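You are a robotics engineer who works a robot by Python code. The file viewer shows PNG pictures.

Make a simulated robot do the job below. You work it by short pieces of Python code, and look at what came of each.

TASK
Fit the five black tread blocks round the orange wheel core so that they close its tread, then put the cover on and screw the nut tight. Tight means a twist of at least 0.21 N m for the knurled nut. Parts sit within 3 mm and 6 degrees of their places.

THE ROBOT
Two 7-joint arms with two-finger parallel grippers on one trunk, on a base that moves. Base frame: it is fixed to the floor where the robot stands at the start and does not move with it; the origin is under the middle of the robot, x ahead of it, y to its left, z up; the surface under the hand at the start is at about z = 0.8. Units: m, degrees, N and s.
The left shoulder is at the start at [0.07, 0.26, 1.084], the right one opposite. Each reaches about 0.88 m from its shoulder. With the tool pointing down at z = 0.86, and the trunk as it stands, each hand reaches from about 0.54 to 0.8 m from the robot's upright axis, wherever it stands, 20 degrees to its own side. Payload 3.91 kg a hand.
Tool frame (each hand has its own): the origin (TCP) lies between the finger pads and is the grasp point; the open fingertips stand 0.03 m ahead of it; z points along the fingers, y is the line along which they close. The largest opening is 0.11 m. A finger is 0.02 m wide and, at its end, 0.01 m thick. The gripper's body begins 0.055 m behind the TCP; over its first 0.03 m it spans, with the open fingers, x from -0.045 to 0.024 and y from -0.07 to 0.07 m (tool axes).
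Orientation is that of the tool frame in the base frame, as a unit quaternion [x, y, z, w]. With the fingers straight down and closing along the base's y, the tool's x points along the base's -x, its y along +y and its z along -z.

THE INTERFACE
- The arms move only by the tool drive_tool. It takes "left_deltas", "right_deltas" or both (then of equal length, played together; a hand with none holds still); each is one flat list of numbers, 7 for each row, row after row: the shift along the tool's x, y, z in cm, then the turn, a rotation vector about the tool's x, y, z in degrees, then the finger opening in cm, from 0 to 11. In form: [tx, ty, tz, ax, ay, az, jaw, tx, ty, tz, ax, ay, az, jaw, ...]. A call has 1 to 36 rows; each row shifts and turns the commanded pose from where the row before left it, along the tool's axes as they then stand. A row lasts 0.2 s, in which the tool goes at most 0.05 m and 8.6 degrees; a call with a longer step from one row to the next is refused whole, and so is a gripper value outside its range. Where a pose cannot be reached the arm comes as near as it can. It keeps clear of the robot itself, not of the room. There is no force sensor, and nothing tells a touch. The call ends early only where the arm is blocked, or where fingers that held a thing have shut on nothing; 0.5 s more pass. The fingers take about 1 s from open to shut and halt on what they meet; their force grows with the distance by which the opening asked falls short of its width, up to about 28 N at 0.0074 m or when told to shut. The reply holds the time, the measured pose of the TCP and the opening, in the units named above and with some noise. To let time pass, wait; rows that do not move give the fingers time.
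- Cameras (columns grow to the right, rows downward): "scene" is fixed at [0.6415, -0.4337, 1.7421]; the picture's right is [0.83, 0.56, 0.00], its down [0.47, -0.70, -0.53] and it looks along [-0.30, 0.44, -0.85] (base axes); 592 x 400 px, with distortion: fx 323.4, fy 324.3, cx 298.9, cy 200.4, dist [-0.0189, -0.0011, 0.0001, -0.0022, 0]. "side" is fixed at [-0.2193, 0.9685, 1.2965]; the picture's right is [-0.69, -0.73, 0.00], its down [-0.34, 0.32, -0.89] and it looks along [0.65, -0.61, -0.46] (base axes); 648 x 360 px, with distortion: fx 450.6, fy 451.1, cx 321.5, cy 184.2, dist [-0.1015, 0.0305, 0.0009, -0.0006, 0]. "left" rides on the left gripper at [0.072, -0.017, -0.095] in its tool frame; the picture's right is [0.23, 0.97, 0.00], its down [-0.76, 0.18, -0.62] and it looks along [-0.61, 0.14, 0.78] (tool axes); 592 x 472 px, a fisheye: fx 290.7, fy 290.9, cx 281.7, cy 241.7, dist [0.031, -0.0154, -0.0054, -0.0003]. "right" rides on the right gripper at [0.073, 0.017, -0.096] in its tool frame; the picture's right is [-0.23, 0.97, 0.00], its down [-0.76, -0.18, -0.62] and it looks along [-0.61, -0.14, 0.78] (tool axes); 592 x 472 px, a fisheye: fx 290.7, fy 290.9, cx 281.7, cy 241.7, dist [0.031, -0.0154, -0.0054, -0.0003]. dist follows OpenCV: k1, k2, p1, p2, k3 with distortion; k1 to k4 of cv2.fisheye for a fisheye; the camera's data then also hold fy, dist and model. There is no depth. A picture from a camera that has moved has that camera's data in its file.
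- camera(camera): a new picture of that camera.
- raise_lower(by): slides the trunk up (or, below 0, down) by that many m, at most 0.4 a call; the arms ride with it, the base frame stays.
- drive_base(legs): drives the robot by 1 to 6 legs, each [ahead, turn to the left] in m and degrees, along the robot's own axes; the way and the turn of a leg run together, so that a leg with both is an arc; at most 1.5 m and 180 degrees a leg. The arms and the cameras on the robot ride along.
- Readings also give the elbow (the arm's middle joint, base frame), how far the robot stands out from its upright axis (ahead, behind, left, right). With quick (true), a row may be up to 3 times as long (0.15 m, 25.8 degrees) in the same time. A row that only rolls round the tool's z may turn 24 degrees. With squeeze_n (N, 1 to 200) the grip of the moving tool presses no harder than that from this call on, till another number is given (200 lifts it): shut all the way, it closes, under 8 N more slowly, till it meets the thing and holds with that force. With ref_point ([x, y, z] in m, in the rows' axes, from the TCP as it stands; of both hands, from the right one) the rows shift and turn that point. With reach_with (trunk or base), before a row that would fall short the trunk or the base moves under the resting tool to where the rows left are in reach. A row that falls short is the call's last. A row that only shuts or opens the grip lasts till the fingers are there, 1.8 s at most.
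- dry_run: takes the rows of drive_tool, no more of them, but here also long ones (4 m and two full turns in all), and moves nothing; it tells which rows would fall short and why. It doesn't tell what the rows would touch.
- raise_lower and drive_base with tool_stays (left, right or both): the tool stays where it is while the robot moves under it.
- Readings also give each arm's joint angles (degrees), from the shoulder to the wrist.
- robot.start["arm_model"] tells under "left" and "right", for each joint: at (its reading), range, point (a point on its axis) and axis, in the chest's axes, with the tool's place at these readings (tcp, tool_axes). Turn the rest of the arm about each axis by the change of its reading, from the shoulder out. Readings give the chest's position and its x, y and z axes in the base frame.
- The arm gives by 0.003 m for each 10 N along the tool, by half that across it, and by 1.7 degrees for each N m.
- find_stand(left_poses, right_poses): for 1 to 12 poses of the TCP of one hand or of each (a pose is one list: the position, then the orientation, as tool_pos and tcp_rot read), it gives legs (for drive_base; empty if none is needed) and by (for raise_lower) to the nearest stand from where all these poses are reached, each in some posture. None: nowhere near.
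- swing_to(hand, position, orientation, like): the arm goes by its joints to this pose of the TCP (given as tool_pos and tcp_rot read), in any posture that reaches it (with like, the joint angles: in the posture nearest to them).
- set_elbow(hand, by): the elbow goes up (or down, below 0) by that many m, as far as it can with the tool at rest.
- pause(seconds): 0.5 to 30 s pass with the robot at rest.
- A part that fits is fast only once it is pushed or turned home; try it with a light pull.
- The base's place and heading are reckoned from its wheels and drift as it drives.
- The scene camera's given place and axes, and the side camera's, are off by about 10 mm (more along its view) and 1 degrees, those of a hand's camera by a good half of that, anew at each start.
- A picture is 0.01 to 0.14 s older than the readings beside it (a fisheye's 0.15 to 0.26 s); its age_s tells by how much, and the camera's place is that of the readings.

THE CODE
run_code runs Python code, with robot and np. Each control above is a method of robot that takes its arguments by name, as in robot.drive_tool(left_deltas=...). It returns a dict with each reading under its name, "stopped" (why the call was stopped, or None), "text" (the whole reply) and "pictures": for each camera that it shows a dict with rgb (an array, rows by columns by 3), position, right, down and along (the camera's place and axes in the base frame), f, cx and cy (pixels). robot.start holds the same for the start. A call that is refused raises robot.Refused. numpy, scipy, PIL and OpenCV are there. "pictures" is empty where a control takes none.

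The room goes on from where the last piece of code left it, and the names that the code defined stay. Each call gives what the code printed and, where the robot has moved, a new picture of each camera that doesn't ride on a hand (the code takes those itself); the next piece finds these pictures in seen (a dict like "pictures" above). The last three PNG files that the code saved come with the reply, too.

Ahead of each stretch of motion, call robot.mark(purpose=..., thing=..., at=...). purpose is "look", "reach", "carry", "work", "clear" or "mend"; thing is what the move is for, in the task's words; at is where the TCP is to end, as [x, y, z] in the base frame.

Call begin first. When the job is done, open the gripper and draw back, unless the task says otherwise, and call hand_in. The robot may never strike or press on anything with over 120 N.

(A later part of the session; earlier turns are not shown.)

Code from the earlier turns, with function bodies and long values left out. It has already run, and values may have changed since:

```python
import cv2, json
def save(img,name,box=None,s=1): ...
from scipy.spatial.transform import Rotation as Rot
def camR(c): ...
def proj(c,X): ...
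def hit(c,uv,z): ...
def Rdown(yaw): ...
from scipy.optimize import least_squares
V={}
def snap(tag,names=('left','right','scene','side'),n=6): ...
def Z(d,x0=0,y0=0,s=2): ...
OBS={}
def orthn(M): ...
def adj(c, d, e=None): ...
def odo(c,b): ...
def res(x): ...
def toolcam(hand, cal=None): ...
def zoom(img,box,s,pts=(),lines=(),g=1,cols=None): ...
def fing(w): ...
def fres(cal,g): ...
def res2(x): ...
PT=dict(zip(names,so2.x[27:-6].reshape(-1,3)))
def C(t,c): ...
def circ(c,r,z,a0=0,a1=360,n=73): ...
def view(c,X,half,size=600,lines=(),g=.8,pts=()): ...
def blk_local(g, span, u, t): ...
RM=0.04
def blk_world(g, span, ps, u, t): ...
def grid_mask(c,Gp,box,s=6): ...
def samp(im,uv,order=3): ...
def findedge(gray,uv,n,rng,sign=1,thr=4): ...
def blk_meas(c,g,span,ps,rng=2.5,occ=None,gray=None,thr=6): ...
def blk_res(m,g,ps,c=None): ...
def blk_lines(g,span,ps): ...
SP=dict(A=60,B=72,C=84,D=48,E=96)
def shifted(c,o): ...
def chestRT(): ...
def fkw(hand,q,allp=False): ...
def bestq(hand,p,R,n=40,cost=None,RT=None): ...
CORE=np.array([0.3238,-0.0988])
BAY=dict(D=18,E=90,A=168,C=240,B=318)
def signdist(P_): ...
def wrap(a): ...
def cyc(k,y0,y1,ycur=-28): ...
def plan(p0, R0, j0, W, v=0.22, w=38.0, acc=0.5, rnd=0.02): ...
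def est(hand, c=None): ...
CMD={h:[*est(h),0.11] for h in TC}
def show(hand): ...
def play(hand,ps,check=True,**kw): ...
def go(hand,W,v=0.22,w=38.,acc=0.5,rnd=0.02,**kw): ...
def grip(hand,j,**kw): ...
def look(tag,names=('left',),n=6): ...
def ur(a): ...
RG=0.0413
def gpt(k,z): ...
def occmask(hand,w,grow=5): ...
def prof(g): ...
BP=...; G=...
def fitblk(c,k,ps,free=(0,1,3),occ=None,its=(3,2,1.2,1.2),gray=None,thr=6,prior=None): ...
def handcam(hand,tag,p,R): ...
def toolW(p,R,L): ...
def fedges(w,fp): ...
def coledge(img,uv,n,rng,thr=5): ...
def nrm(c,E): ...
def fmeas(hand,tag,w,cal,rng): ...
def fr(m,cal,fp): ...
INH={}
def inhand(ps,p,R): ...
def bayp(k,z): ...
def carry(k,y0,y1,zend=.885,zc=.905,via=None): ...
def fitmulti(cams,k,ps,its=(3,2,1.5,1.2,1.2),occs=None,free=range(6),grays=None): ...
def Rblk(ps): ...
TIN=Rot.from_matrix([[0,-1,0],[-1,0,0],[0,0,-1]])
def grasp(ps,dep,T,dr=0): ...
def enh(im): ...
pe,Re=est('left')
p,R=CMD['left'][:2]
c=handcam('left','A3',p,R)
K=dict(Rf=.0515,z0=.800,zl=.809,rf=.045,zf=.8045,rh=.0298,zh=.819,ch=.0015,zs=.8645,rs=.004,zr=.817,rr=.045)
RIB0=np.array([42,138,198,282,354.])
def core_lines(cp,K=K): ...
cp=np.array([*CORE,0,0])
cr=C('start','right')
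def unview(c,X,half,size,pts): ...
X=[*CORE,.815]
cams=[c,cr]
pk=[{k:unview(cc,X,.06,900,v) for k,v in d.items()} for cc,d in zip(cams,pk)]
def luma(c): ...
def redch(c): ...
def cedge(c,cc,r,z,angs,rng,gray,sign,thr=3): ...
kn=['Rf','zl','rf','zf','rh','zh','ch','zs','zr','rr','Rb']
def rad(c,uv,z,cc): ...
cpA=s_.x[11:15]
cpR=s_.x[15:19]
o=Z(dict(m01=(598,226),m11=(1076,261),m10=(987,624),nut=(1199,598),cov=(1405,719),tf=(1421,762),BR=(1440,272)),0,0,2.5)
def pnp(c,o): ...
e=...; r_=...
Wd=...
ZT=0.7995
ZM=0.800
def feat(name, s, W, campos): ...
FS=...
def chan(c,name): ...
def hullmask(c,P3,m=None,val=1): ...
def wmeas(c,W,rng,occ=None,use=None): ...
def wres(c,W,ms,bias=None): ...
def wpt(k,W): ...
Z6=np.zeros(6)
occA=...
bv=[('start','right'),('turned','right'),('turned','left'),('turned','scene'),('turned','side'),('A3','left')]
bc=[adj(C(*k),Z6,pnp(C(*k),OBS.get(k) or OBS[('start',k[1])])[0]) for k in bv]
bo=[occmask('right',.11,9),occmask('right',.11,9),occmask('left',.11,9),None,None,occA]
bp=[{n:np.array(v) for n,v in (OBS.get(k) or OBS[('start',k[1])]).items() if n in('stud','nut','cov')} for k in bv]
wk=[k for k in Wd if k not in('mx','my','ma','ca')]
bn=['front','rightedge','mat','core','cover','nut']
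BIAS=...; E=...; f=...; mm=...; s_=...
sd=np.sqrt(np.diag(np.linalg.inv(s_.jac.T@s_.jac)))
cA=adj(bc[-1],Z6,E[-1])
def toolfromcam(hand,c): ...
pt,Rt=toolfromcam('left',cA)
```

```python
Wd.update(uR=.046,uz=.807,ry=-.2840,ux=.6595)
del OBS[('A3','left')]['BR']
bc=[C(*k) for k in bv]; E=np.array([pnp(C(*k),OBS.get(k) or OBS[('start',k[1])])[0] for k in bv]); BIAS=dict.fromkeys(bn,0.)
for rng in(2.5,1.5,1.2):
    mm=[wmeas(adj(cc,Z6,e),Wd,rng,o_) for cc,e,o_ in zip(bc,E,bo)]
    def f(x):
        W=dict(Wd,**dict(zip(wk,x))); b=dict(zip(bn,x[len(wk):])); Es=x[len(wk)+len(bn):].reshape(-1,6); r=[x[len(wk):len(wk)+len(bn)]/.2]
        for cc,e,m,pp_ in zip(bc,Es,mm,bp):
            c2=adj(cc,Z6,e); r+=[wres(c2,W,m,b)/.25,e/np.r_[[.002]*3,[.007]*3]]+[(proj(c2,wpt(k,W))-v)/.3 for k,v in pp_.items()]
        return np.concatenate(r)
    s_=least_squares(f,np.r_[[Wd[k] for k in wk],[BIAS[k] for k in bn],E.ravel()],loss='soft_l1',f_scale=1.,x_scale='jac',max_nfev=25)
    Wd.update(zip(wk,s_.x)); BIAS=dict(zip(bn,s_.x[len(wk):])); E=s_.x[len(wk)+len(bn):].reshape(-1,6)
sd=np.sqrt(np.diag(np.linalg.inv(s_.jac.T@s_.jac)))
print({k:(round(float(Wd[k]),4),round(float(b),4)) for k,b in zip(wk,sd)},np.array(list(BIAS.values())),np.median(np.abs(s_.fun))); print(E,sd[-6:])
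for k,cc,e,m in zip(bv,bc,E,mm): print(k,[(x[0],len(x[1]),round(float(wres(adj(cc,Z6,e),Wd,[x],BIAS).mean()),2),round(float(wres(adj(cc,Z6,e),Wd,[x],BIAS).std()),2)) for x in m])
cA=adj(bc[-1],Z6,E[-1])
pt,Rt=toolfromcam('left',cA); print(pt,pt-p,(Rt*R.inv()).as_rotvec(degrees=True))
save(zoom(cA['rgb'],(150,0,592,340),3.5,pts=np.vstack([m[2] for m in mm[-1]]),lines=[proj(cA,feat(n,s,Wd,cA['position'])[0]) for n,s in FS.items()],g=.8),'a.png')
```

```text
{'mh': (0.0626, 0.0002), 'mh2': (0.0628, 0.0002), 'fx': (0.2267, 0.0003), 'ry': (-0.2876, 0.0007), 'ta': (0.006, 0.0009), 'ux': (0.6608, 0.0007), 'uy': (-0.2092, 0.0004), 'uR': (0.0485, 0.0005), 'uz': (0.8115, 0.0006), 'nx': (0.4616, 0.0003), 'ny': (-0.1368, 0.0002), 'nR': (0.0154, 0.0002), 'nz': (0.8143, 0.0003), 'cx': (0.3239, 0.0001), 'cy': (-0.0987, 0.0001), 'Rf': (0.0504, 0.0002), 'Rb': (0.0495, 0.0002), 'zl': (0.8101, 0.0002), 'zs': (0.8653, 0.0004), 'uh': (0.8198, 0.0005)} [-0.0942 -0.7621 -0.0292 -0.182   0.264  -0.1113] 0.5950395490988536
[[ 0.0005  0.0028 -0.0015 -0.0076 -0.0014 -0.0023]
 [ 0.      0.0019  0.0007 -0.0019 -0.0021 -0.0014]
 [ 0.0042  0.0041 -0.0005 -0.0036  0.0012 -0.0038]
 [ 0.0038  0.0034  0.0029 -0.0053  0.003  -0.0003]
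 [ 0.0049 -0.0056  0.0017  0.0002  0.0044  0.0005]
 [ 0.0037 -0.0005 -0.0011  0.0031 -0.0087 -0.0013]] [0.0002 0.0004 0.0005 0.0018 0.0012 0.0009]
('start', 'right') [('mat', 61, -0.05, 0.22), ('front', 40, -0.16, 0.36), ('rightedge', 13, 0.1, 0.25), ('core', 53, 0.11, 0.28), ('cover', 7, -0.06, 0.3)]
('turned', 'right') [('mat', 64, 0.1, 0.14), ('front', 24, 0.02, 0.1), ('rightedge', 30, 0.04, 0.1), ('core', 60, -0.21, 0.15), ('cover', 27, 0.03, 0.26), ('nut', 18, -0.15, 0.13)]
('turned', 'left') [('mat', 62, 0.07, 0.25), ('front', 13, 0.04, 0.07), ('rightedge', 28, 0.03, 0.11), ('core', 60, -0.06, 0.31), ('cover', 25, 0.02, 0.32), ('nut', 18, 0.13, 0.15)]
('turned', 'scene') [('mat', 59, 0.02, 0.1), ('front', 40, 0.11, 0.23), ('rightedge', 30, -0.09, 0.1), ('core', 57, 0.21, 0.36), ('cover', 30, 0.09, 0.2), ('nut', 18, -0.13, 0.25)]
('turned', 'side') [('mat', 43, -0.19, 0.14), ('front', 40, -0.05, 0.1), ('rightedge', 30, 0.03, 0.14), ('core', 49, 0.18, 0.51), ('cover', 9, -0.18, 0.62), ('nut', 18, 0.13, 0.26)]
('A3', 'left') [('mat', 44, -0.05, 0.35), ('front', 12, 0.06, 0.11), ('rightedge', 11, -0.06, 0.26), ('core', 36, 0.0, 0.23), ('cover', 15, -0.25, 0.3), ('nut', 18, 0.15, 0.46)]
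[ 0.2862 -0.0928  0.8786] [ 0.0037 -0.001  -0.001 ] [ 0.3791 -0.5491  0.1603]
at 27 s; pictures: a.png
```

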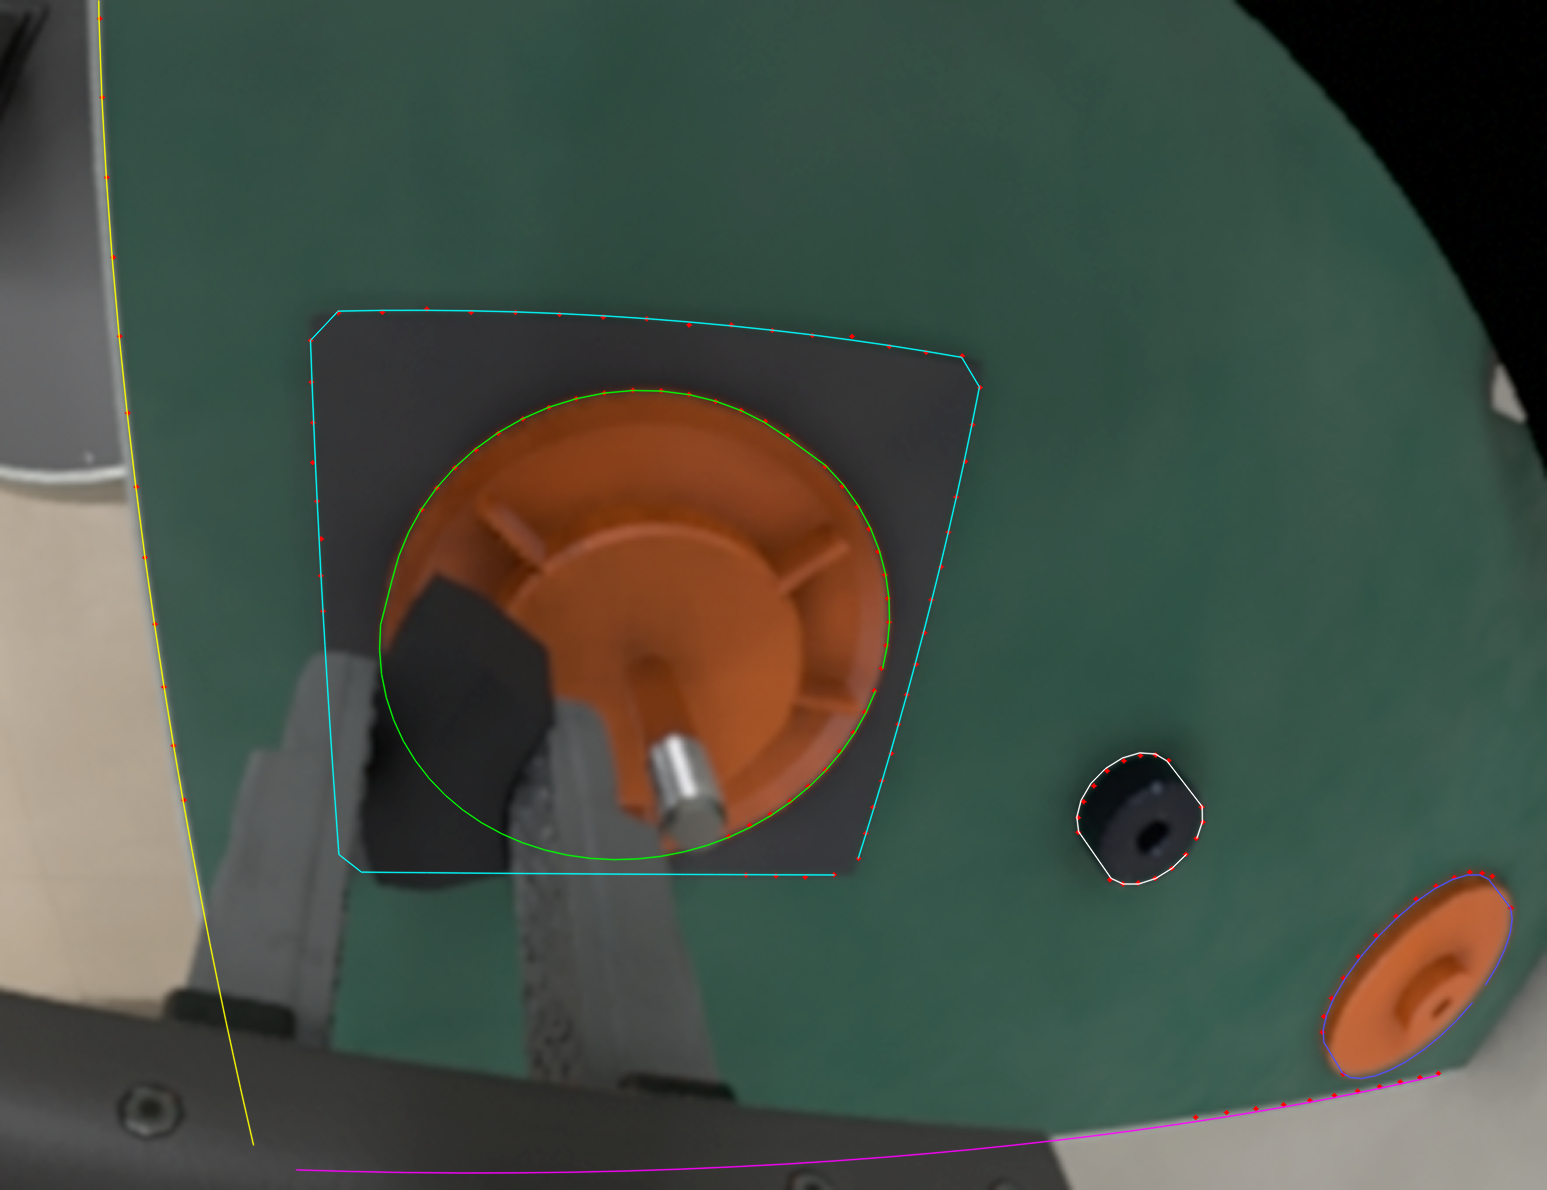

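```python
def chroma(c):
    im=c['rgb'].astype(np.float32); hp=lambda a:cv2.GaussianBlur(a,(0,0),1)-cv2.GaussianBlur(a,(0,0),3); out=[]
    sat=cv2.GaussianBlur((im.max(2)-im.min(2))/(im.max(2)+5),(0,0),3)<.15; yy,xx=np.mgrid[:im.shape[0],:im.shape[1]]; sat&=np.hypot(xx-c['cx'],yy-c['cy'])<300
    for ch in(0,2):
        ss=np.linspace(-.005,.005,41); sc=[]
        for s in ss:
            M=np.array([[1+s,0,-s*c['cx']],[0,1+s,-s*c['cy']]]); a=hp(cv2.warpAffine(im[...,ch],M,im.shape[1::-1],flags=cv2.INTER_CUBIC|cv2.WARP_INVERSE_MAP))[sat]; sc.append(np.corrcoef(a,hp(im[...,1])[sat])[0,1])
        out.append(ss[np.argmax(sc)])
    return out
print(chroma(V['turned']['left']),chroma(V['turned']['right']))
cams=[cA,adj(bc[0],Z6,E[0])]
def f(x,parts=False):
    k=dict(K,**dict(zip(kn,x))); r={}; o=x[11:13]
    for i,(cc,d) in enumerate(zip(cams,pk)):
        s=[.00015,.0003][i]
        r[i,'sil']=np.minimum(rad(cc,d['sil'],k['zl'],o)-k['Rf'],rad(cc,d['sil'],k['z0'],o)-k['Rb'])/s
        r[i,'foot']=(rad(cc,d['foot'],k['zf'],o)-k['rf'])/s/2
        r[i,'hub']=(rad(cc,d['hub'],k['zh']-k['ch'],o)-k['rh'])/s/1.5
        if 'hin' in d: r[i,'hin']=(rad(cc,d['hin'],k['zh'],o)-k['rh']+k['ch'])/s/2
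        r[i,'stud']=(hit(cc,d['stud'],k['zs'])[0,:2]-o)/s
        for j in range(5):
            if 'r%d'%j in d:
                h=hit(cc,d['r%d'%j],k['zr'])[:,:2]-o; a=np.radians(RIB0[j])+x[13]
                r[i,j]=np.r_[h@[-np.sin(a),np.cos(a)],(np.linalg.norm(h[1])-k['rr'])/2]/s/2
    return r if parts else np.concatenate(list(r.values()))
s_=least_squares(f,np.r_[[K[k] for k in kn],CORE,-.03],loss='soft_l1',x_scale='jac')
K.update(zip(kn,s_.x)); print({k:round(float(v),4) for k,v in K.items()},s_.x[11:]);print({k:np.round(v,1) if len(v)<12 else round(v.std(),1) for k,v in f(s_.x,True).items()})
CP=np.array([*s_.x[11:13],0,s_.x[13]])
def hits_box(o,P3,lo,hi):
    d=P3-o; t1=(np.array(lo)-o)/d; t2=(np.array(hi)-o)/d
    tn=np.minimum(t1,t2).max(1); tf=np.maximum(t1,t2).min(1); return (tn<tf)&(tn<1.0)
def fit_inhand(tags,k,T,w,ps0=None,dep=.0143,prior=(.002,.002,.003,.03,.02,.01),its=(3,2,1.5,1.2),hand='left'):
    # frame: the block's nominal frame with the tool at its nominal grasp
    pt=np.array([RG-RM,0,G[2]-dep+.03]); ps=np.zeros(6) if ps0 is None else ps0.copy(); cs_=[handcam(hand,t,pt,T) for t in tags]
    for rng in its:
        ms=[]
        for cc in cs_:
            m=blk_meas(cc,G,SP[k],ps,rng,None,cc['rgb'].astype(np.float32)@np.array([.3,.6,.1],np.float32),3)
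            P3=T.inv().apply(blk_world(G,SP[k],ps,m['E'][:,0],m['E'][:,1])-pt); o=toolcam(hand)['position']; bad=np.zeros(len(P3),bool)
            for s in(-1,1):
                ys=sorted([s*(w/2-.0008),s*(w/2+.011)]); bad|=hits_box(o,P3,[-.011,ys[0],-.06],[.011,ys[1],.031])
                ys=sorted([s*(w/2-.0008),s*(w/2+.017)]); bad|=hits_box(o,P3,[-.012,ys[0],-.06],[.012,ys[1],.004])
            for kk in('E','e','n'): m[kk]=m[kk][~bad]
            ms.append(m)
        s=least_squares(lambda x:np.concatenate([blk_res(m,G,x)/.25/np.sqrt(len(ms)) for m in ms]+[x/np.array(prior)]),ps,loss='soft_l1',x_scale='jac'); ps=s.x
    print('in hand mm',(ps[:3]*1e3).round(2),'deg',np.degrees(ps[3:]).round(2),[len(m['e']) for m in ms],'rms %.2f'%np.sqrt(np.mean(np.concatenate([blk_res(m,G,ps) for m in ms])**2)),np.sqrt(np.diag(np.linalg.inv(s.jac.T@s.jac)))*[1e3,1e3,1e3,57,57,57])
    im=view(cs_[-1],[0,0,.015],0.045,700,blk_lines(G,SP[k],ps),.6)
    return inhand(ps,pt,T),im
for tg in(['M2'],['M3'],['A3'],['M2','M3','A3']): INH['A'],im=fit_inhand(tg,'A',TIN,.0244)
save(np.hstack([im,view(cA,X,0.06,700,core_lines(CP),.8)]),'a.png')
```

```text
[np.float64(0.0), np.float64(0.0)] [np.float64(0.0), np.float64(0.0)]
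{'Rf': 0.05, 'z0': 0.8, 'zl': 0.8101, 'rf': 0.0446, 'zf': 0.8073, 'rh': 0.0297, 'zh': 0.8191, 'ch': 0.0016, 'zs': 0.8655, 'rs': 0.004, 'zr': 0.8175, 'rr': 0.0435, 'Rb': 0.0495} [ 0.3241 -0.0987 -0.0279]
{(0, 'sil'): np.float64(1.1), (0, 'foot'): array([ 1. ,  2.1,  0.8, -0.5, -1.1, -1.2,  2.2,  0.3,  1.2, -3.3, -3.2]), (0, 'hub'): array([ 2.1,  1.3, -0.6, -0.9,  1.3, -2.2, -0.4, -0.3,  0.5,  1.7]), (0, 'hin'): array([ 0.5,  0.7, -0.2, -3.2]), (0, 'stud'): array([ 2.7, -0. ]), (0, 0): array([-1. , -0.1,  0.5]), (0, 1): array([-1.6,  1. ,  1. ]), (0, 4): array([-0.2,  1.5, -1.8]), (1, 'sil'): np.float64(3.2), (1, 'foot'): array([-0. , -4.7,  0.2,  0.2]), (1, 'hub'): array([ 0.6, -0.5, -0.8,  0.8, -1.5, -0.4, -4. ,  0.2]), (1, 'stud'): array([-0. ,  3.8]), (1, 0): array([-0.4, -0.5,  0.2]), (1, 1): array([-1.5,  1.1, -0.5]), (1, 2): array([-0.3,  0.4,  0.2]), (1, 4): array([ 1.1, -0.7, -0.5])}
in hand mm [ 0.67  0.85 -0.57] deg [ 1.47 -1.25 -0.31] [32] rms 0.29 [0.1173 0.2313 0.2729 0.2665 0.6837 0.3767]
in hand mm [ 0.51  1.21 -0.68] deg [1.71 0.   0.28] [30] rms 0.22 [0.0983 0.1918 0.2352 0.2242 0.6044 0.3872]
in hand mm [ 0.55  1.1  -0.65] deg [ 1.79 -1.42 -0.2 ] [33] rms 0.24 [0.1111 0.2581 0.2819 0.2401 0.8364 0.3507]
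in hand mm [ 0.59  1.08 -0.65] deg [ 1.65 -0.77 -0.18] [33, 30, 33] rms 0.28 [0.0965 0.2019 0.2424 0.2261 0.5909 0.3297]
at 27 s; pictures: a.png
```

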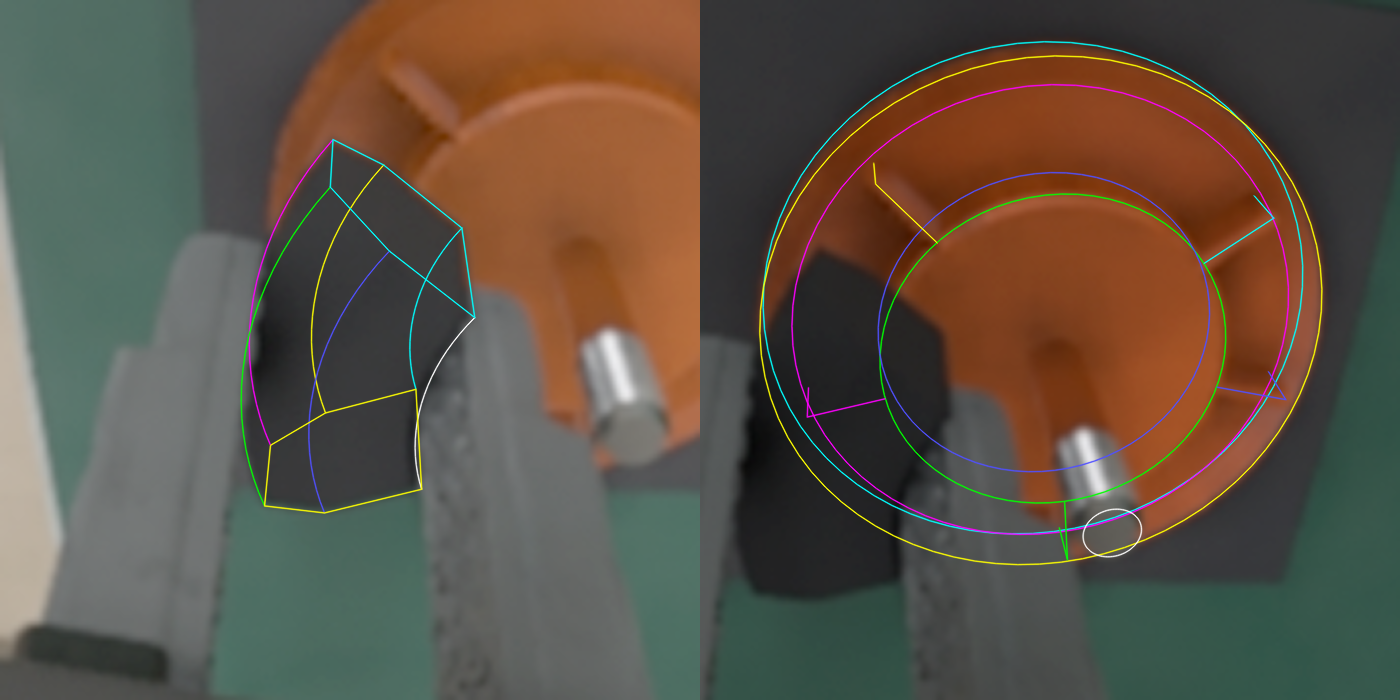

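```python
Wd['cx'],Wd['cy']=CP[:2]; CORE=CP[:2].copy(); PLACED=[]
def seat(k,z,dr=0):
    th=np.radians(BAY[k])+CP[3]; return np.array([*(CP[:2]+(RM+dr)*ur(th)[:2]),z,th])
def tool_for(k,ps):
    R=Rblk(ps)*INH[k][1].inv(); return ps[:3]-R.apply(INH[k][0]),R
def held_pose(k,p,R):
    Rb=R*INH[k][1]; x=Rb.apply([1,0,0]); th=np.arctan2(x[1],x[0]); rv=(Rot.from_euler('z',-th)*Rb).as_rotvec()
    return np.r_[p+R.apply(INH[k][0]),th,rv[:2]]
def tocmd(hand,true,tg):
    p,R=CMD[hand][:2]; return p+(tg[0]-true[0]),R*true[1].inv()*tg[1]
def blkmask(c,k,ps,m):
    U,T=np.meshgrid(np.linspace(-1,1,9),np.arange(7),indexing='ij'); Gp=blk_world(G,SP[k],ps,U,T)
    for i in range(8): hullmask(c,Gp[i:i+2],m)
    return m
def locate(hand,tag,p,R,w,held=None,its=(3,2,1.2),core=False,use=('mat','front','core','nut','cover','rightedge'),extra=None,pri=(.003,.01)):
    c0=handcam(hand,tag,p,R); x=np.zeros(8)
    for rng in its:
        c=adj(c0,Z6,x[:6]); W=dict(Wd,cx=CP[0]+x[6],cy=CP[1]+x[7]); m=np.zeros((472,592),np.uint8)
        if held: blkmask(c0,held,held_pose(held,p,R),m)
        for k in PLACED: blkmask(c,k,seat(k,K['zf']),m)
        hullmask(c,[circ(CP,.005,z) for z in(.82,.866)],m)
        if extra is not None: m|=extra
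        g=int(2*rng+3)|1; m=cv2.dilate(m,np.ones((g,g),np.uint8))|occmask(hand,w,g)
        ms=wmeas(c,W,rng,m,use)
        f=lambda x:np.r_[wres(adj(c0,Z6,x[:6]),dict(Wd,cx=CP[0]+x[6],cy=CP[1]+x[7]),ms,BIAS)/(.25*max(1,rng/2)),x/np.r_[[pri[0]]*3,[pri[1]]*3,[.003 if core else 1e-5]*2]]
        s=least_squares(f,x,loss='soft_l1',x_scale='jac'); x=s.x
    c=adj(c0,Z6,x[:6]); W=dict(Wd,cx=CP[0]+x[6],cy=CP[1]+x[7]); pt,Rt=toolfromcam(hand,c)
    print('located',pt,'d mm',((pt-p)*1e3).round(2),'deg',(Rt*R.inv()).as_rotvec(degrees=True).round(2),'core mm',(x[6:]*1e3).round(2),[(q[0],len(q[1]),round(float(np.sqrt((wres(c,W,[q],BIAS)**2).mean())),2)) for q in ms])
    c['dcore']=x[6:]; c['pts']=np.vstack([q[2] for q in ms]); return pt,Rt,c
def relseat(k,ps):
    s=seat(k,K['zf']); d=Rot.from_euler('z',-s[3]).apply(ps[:3]-s[:3]); return 'radial %.2f tang %.2f up %.2f mm, yaw %.2f'%(*(d*1e3),wrap(np.degrees(ps[3]-s[3])))+(' tilt %.2f %.2f'%tuple(np.degrees(ps[4:])) if len(ps)>4 else '')
INH['A'],im=fit_inhand(['M2','M3','A3'],'A',TIN,.0244,prior=(.002,.002,.003,.03,.008,.004))
print(relseat('A',held_pose('A',pt,Rt)))
tg=tool_for('A',seat('A',.8215)); go('left',[(*tocmd('left',(pt,Rt),tg),0)],v=.06,acc=.15)
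look('A4',('left',),8); pt,Rt,c=locate('left','A4',*tg,.0244,'A',core=True); hp=held_pose('A',pt,Rt); print(relseat('A',hp))
save(np.hstack([view(c,seat('A',.815)[:3],0.05,800,L,.8) for L in([],core_lines(CP)+blk_lines(G,60,hp))]),'a.png')
```

```text
in hand mm [ 0.54  1.16 -0.71] deg [ 1.67 -0.44 -0.06] [33, 30, 33] rms 0.29 [0.0749 0.1795 0.2299 0.2092 0.4803 0.204 ]
radial -2.90 tang 4.02 up 32.26 mm, yaw 3.43 tilt -0.91 0.41
left meas [ 0.2818 -0.0857  0.8613] cmd [ 0.2812 -0.0866  0.8615] diff mm [ 0.6  0.9 -0.2] rot [ 0.08 -0.01 -0.01] w 0.0244 [60.8, 3.6, -120.1, 101.5, -63.0, -34.8, 109.5] t 28.4 chest 1.4142 None
located [ 0.2846 -0.0874  0.8616] d mm [-0.2   0.3   1.03] deg [-0.27  0.11 -0.02] core mm [-0.38  0.1 ] [('mat', 46, 0.31), ('front', 11, 0.1), ('rightedge', 13, 0.32), ('core', 35, 0.24), ('cover', 21, 0.69), ('nut', 18, 0.45)]
radial 0.29 tang -0.04 up 15.28 mm, yaw -0.02 tilt 0.29 -0.04
at 28 s; pictures: scene, side, a.png
```

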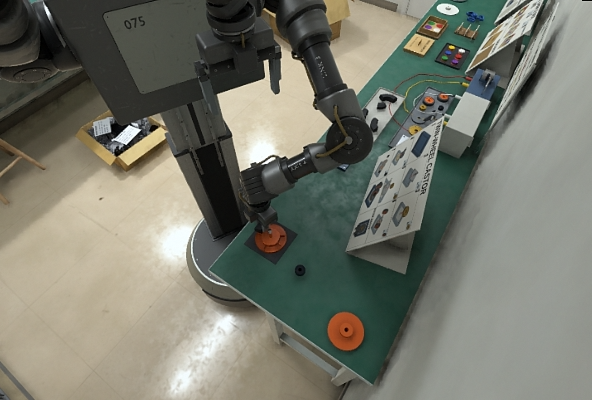

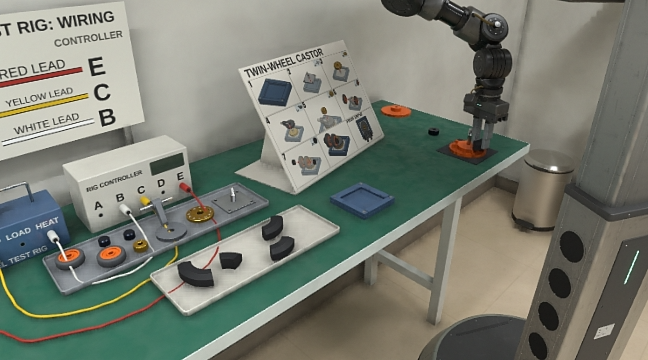

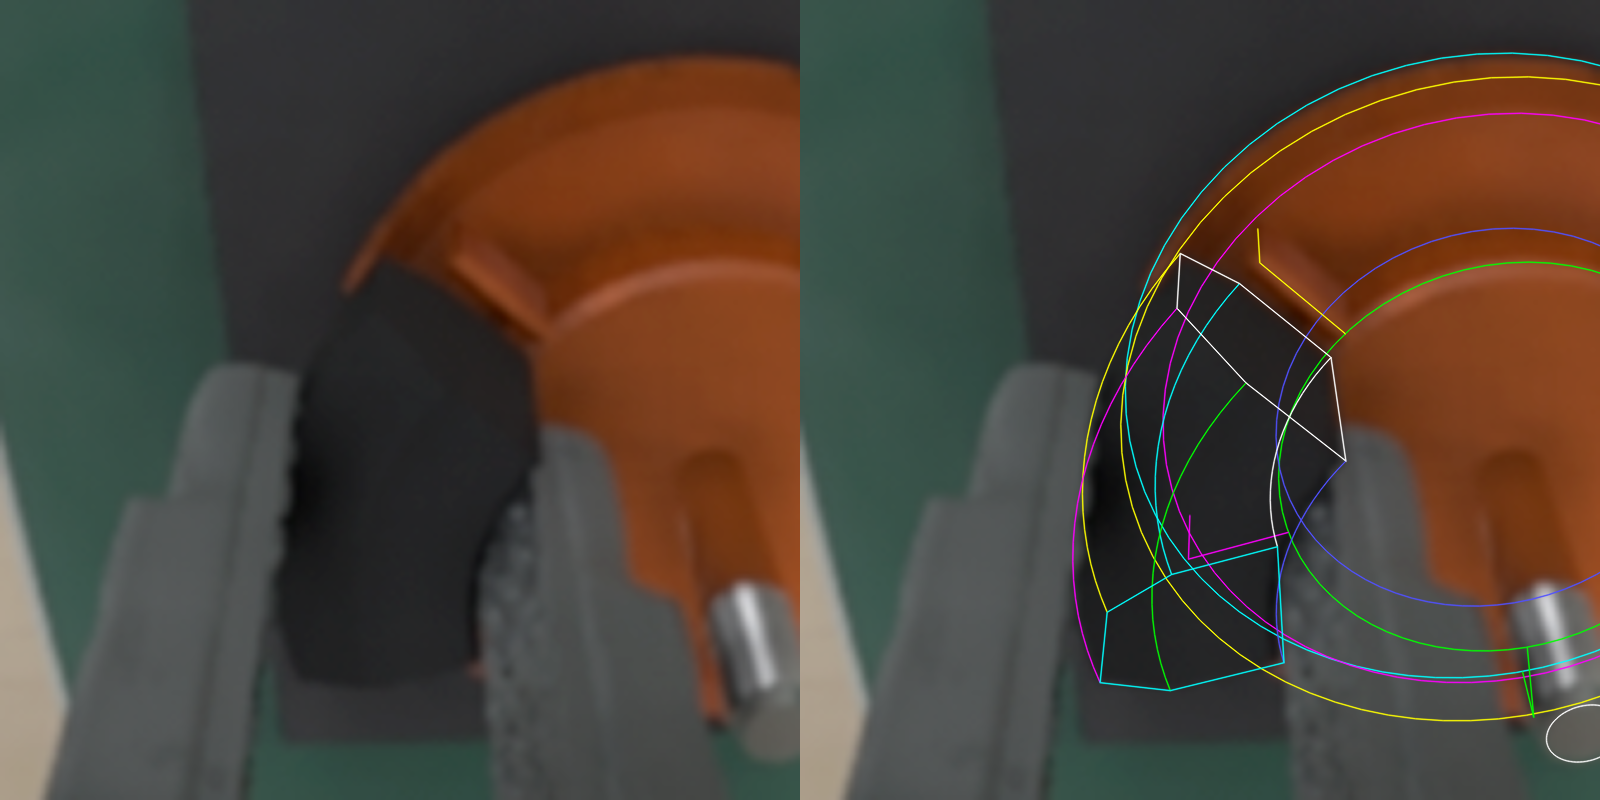

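```python
ZP=0.8498
tg=tool_for('A',seat('A',.81,.0002)); tg[0][2]=ZP; tg=(tg[0],Rt)
go('left',[(*tocmd('left',(pt,Rt),tg),0)],v=.03,acc=.1)
look('A5',('left',),6); pt,Rt,c5=locate('left','A5',*tg,.0244,'A',core=True); hp=held_pose('A',pt,Rt); print(relseat('A',hp))
if abs(pt[2]-ZP)<.0015:
    robot.mark(purpose='clear',thing='tread block (60 degree arc), seated',at=list(map(float,bayp('A',.9))))
    grip('left',.033)
    look('A6',('left',),6); pt,Rt,c6=locate('left','A6',pt,Rt,.033,'A',core=True)
    save(np.hstack([view(c5,seat('A',.815)[:3],0.05,600,[],.6),view(c6,seat('A',.815)[:3],0.05,600,[],.6),view(c6,seat('A',.815)[:3],0.05,600,blk_lines(G,60,seat('A',K['zf'])),.6)]),'a.png')
```

```text
left meas [ 0.2815 -0.0844  0.8516] cmd [ 0.2812 -0.0869  0.8497] diff mm [0.3 2.5 1.9] rot [ 0.24 -0.03 -0.1 ] w 0.0244 [59.7, 3.5, -120.5, 99.4, -61.6, -34.8, 107.4] t 29.4 chest 1.4142 None
located [ 0.2835 -0.087   0.8522] d mm [-1.13  0.65  2.43] deg [ 0.02 -0.04 -0.13] core mm [-0.26  0.07] [('mat', 46, 0.32), ('front', 11, 0.11), ('rightedge', 13, 0.31), ('core', 35, 0.31), ('cover', 17, 0.66), ('nut', 18, 0.46)]
radial 1.46 tang -0.18 up 5.92 mm, yaw -0.15 tilt 0.26 -0.01
at 29 s; pictures: scene, side
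```

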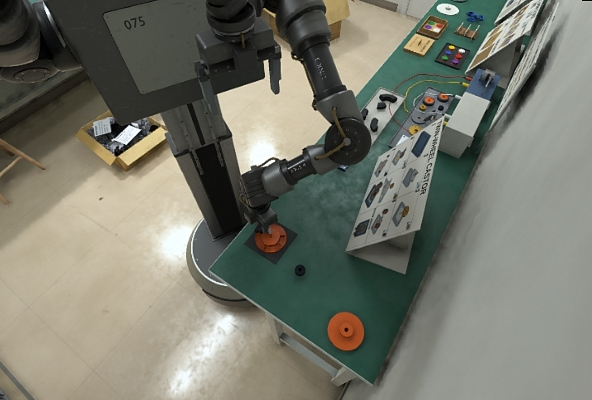

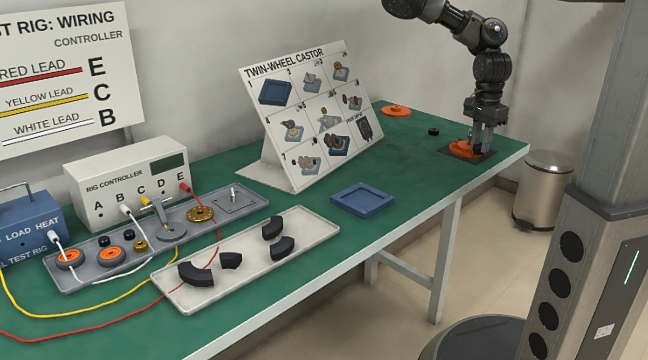

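```python
look('A5',('left','side','scene'),8)
_,im=fit_inhand(['A5'],'A',TIN,.0244,prior=(.002,.002,.003,.03,.008,.004))
save(np.hstack([view(c5,seat('A',.815)[:3],0.05,800,L,.6) for L in([],core_lines(CP)+blk_lines(G,60,hp))]),'a.png')
FC={'scene':E[3],'side':E[4]}
def CF(t,n): return adj(C(t,n),Z6,FC[n])
save(np.hstack([view(CF('A5',n),[.30,-.095,.83],0.06,800,toolW(pt,Rt,fing(.0244)),.7) for n in('scene','side')]),'b.png')
print(est('left')[0]-CMD['left'][0])
```

```text
in hand mm [ 0.51  1.46 -0.71] deg [ 1.7  -0.26 -0.07] [24] rms 0.27 [0.1306 0.3064 0.4305 0.3642 0.4889 0.2254]
[-0.0005  0.0018  0.002 ]
at 29 s; pictures: a.png, b.png
```

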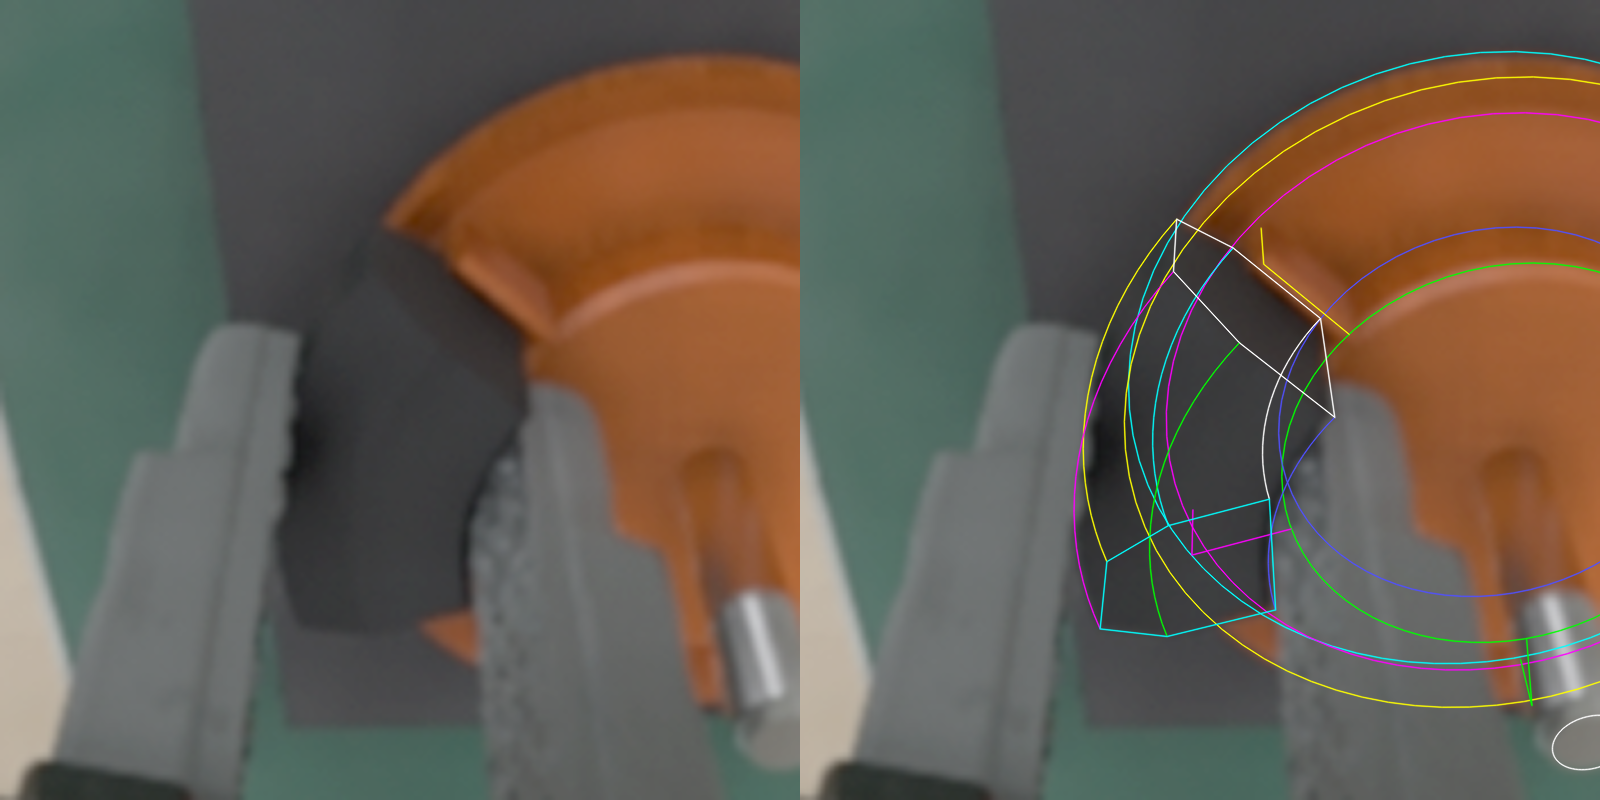

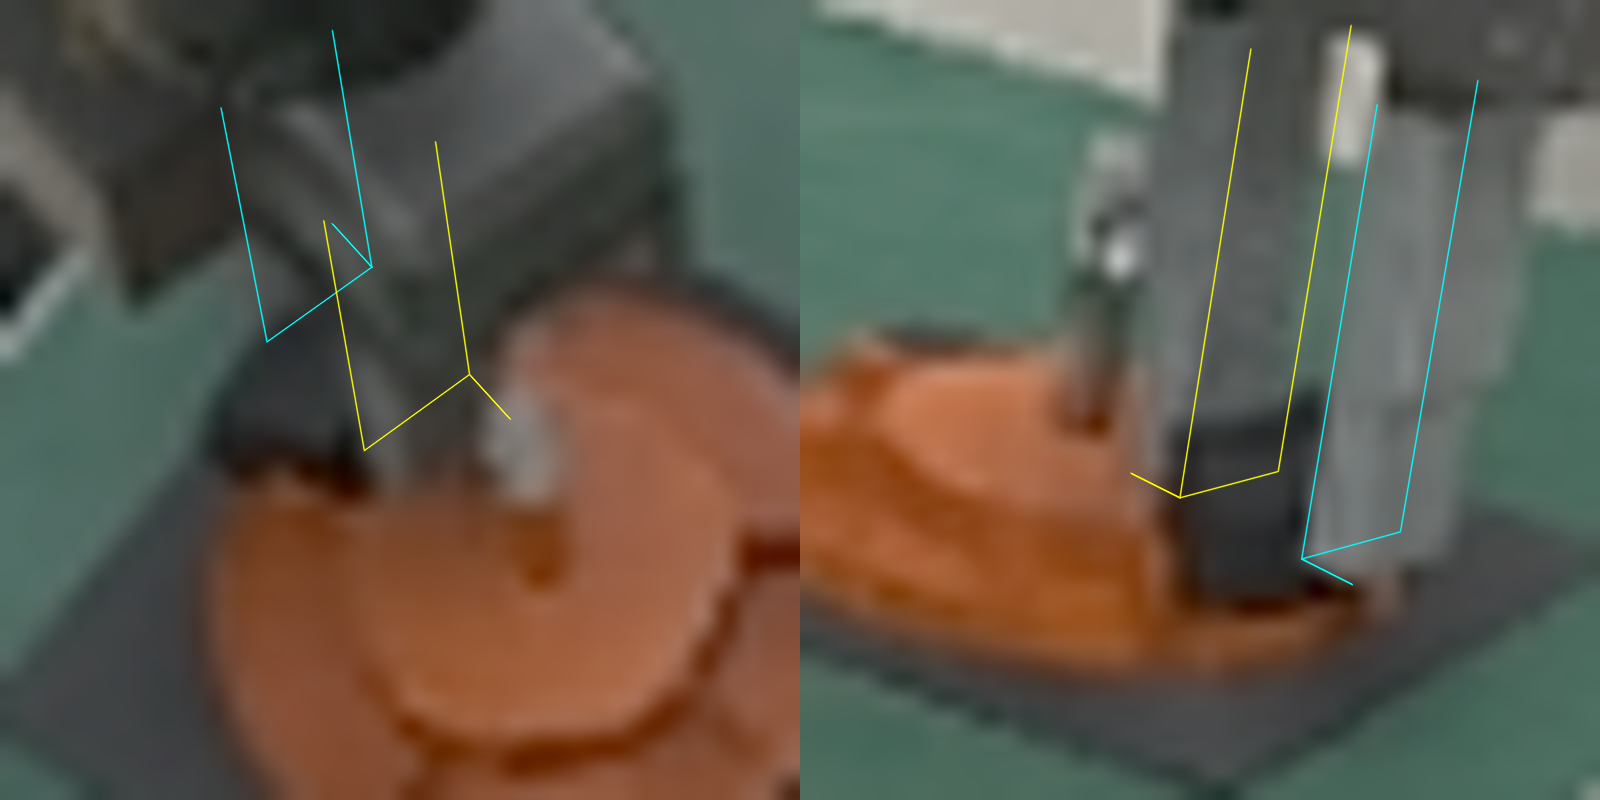

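```python
CMD['left'][0]=CMD['left'][0]+[.0009,.0016,.0024]   # undo my re-basing on the overshoot
tg=tool_for('A',seat('A',.81,.0004)); tg[0][2]=ZP; tg=(tg[0],Rt)
q=tocmd('left',(pt,Rt),tg)
play('left',[(*q,0),(*q,0)],False)
robot.mark(purpose='clear',thing='tread block (60 degree arc), seated',at=list(map(float,bayp('A',.9))))
grip('left',.033)
look('A6',('left','side','scene'),8); pt,Rt,c6=locate('left','A6',*tg,.033,'A',core=True)
save(np.hstack([view(c6,seat('A',.815)[:3],0.05,800,[],.6),view(c6,seat('A',.815)[:3],0.05,800,blk_lines(G,60,seat('A',K['zf'])),.6)]),'a.png')
```

```text
left meas [ 0.2813 -0.0844  0.8514] cmd [ 0.283  -0.0859  0.8497] diff mm [-1.7  1.5  1.7] rot [ 0.06 -0.17 -0.01] w 0.0243 [59.6, 3.6, -120.5, 99.3, -61.6, -34.9, 107.3] t 30.0 chest 1.4155 None
left meas [ 0.2816 -0.0867  0.8508] cmd [ 0.283  -0.0859  0.8497] diff mm [-1.4 -0.8  1.1] rot [ 0.29 -0.28  0.06] w 0.0327 [59.7, 3.3, -120.5, 99.2, -61.9, -34.9, 107.7] t 30.7 chest 1.4163 None
located [ 0.2838 -0.0876  0.8499] d mm [-0.64 -0.06  0.12] deg [ 0.18 -0.31  0.06] core mm [-0.36  0.02] [('mat', 52, 0.32), ('front', 10, 0.14), ('rightedge', 13, 0.28), ('core', 36, 0.34), ('cover', 20, 0.75), ('nut', 18, 0.42)]
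at 31 s; pictures: scene, side, a.png
```

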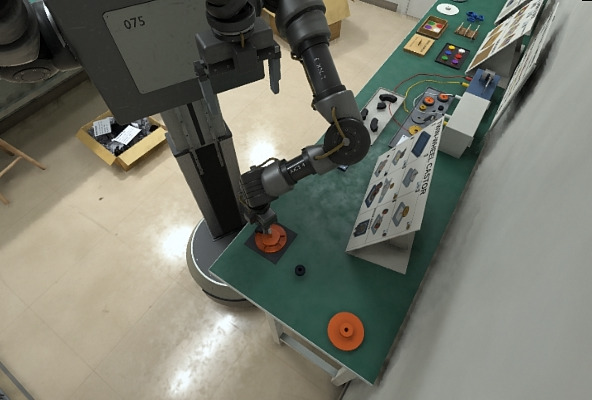

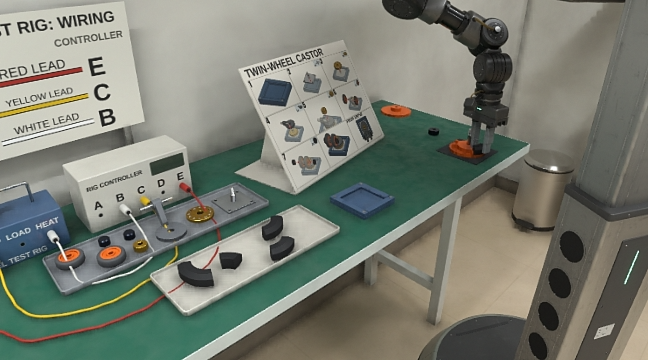

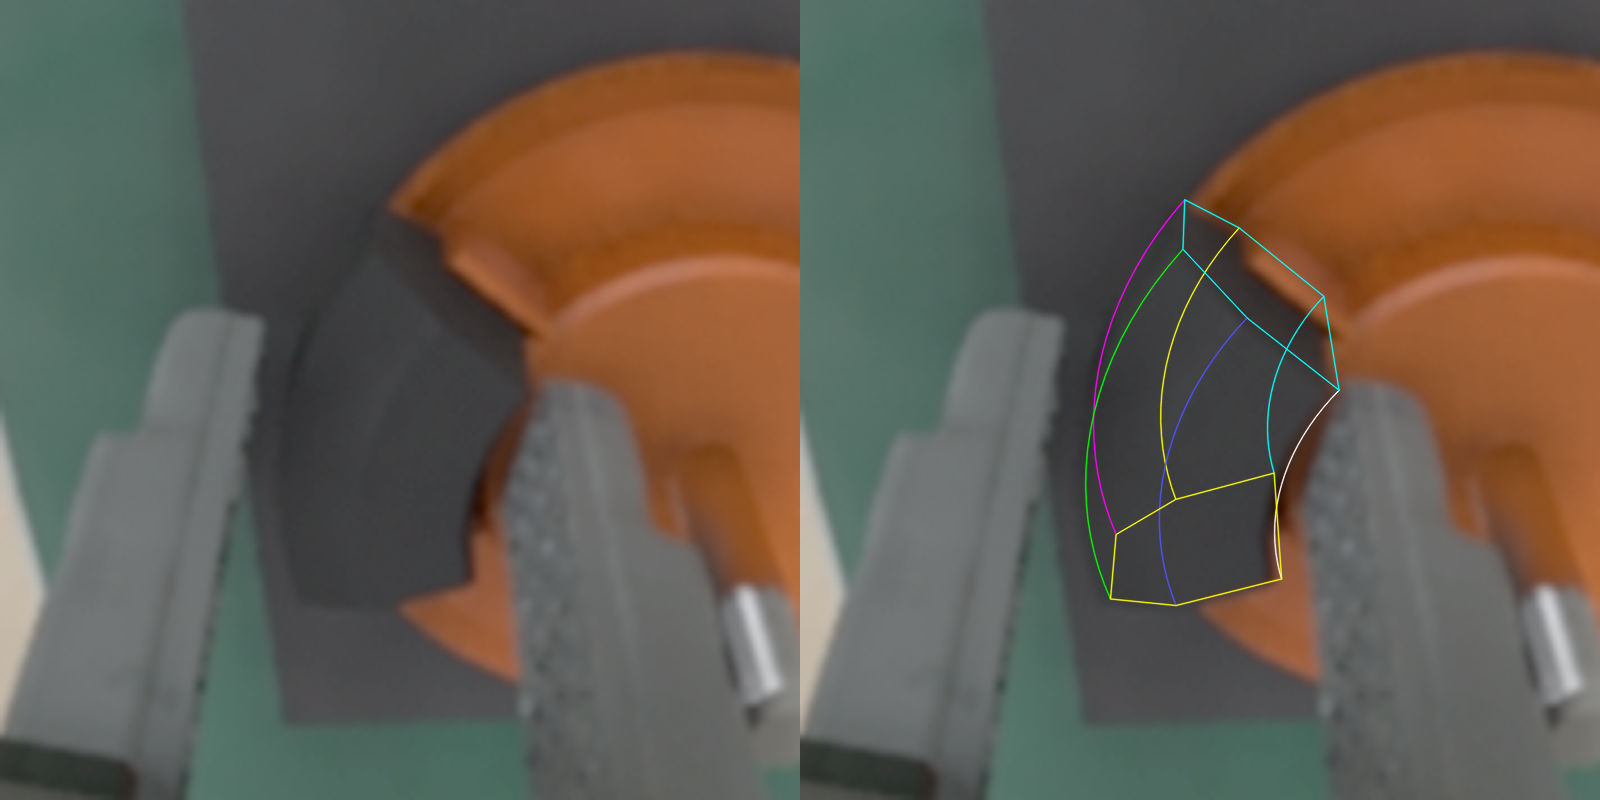

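```python
PLACED.append('A')
def fetch(k,y0,y1,zend=.885,zc=.905,op=.040):
    p=CMD['left'][0]; g=gpt(k,zc); j=CMD['left'][2]
    W=[(np.array([p[0],p[1],zc-.004]),CMD['left'][1],j),(np.array([p[0]+.005,p[1]+.03,zc]),Rdown(y0),j),(np.array([.35,.2,zc]),Rdown(y0+(y1-y0)*(.2-p[1])/(g[1]-p[1])),op),(g,Rdown(y1),op),(gpt(k,zend),Rdown(y1),op)]
    robot.mark(purpose='reach',thing='tread block (%d degree arc)'%SP[k],at=list(map(float,gpt(k,.842))))
    ps=plan(*CMD['left'],W,.21,40,.3,.015)
    return play('left',ps)
yD=np.degrees(BP['D'][3])-90
fetch('D',-105,yD)
look('D0',('left','side','scene','right'),8); p,R=est('left'); print(p-CMD['left'][0]); c=handcam('left','D0',p,R)
save(zoom(c['rgb'],(0,0,592,472),2.5,lines=[proj(c,l) for k in 'BCDE' for l in blk_lines(G,SP[k],BP[k])],g=.7),'a.png')
save(np.vstack([np.hstack([view(CF('D0',n) if n!='right' else adj(C('turned','right'),Z6,E[1])|{'rgb':V['D0']['right']['rgb']},[.31,-.095,.82],0.06,550,L,.6) for n in('scene','side','right')]) for L in([],blk_lines(G,60,seat('A',K['zf'])))]),'b.png')
```

```text
left meas [0.3466 0.6552 0.8833] cmd [0.346  0.6541 0.885 ] diff mm [ 0.6  1.1 -1.7] rot [-0.19  0.17  0.12] w 0.0392 [11.9, 85.2, -121.3, 71.1, 19.9, 13.4, -10.0] t 35.9 chest 1.4168 None
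[ 0.0004  0.0005 -0.0017]
at 36 s; pictures: scene, side, a.png, b.png
```

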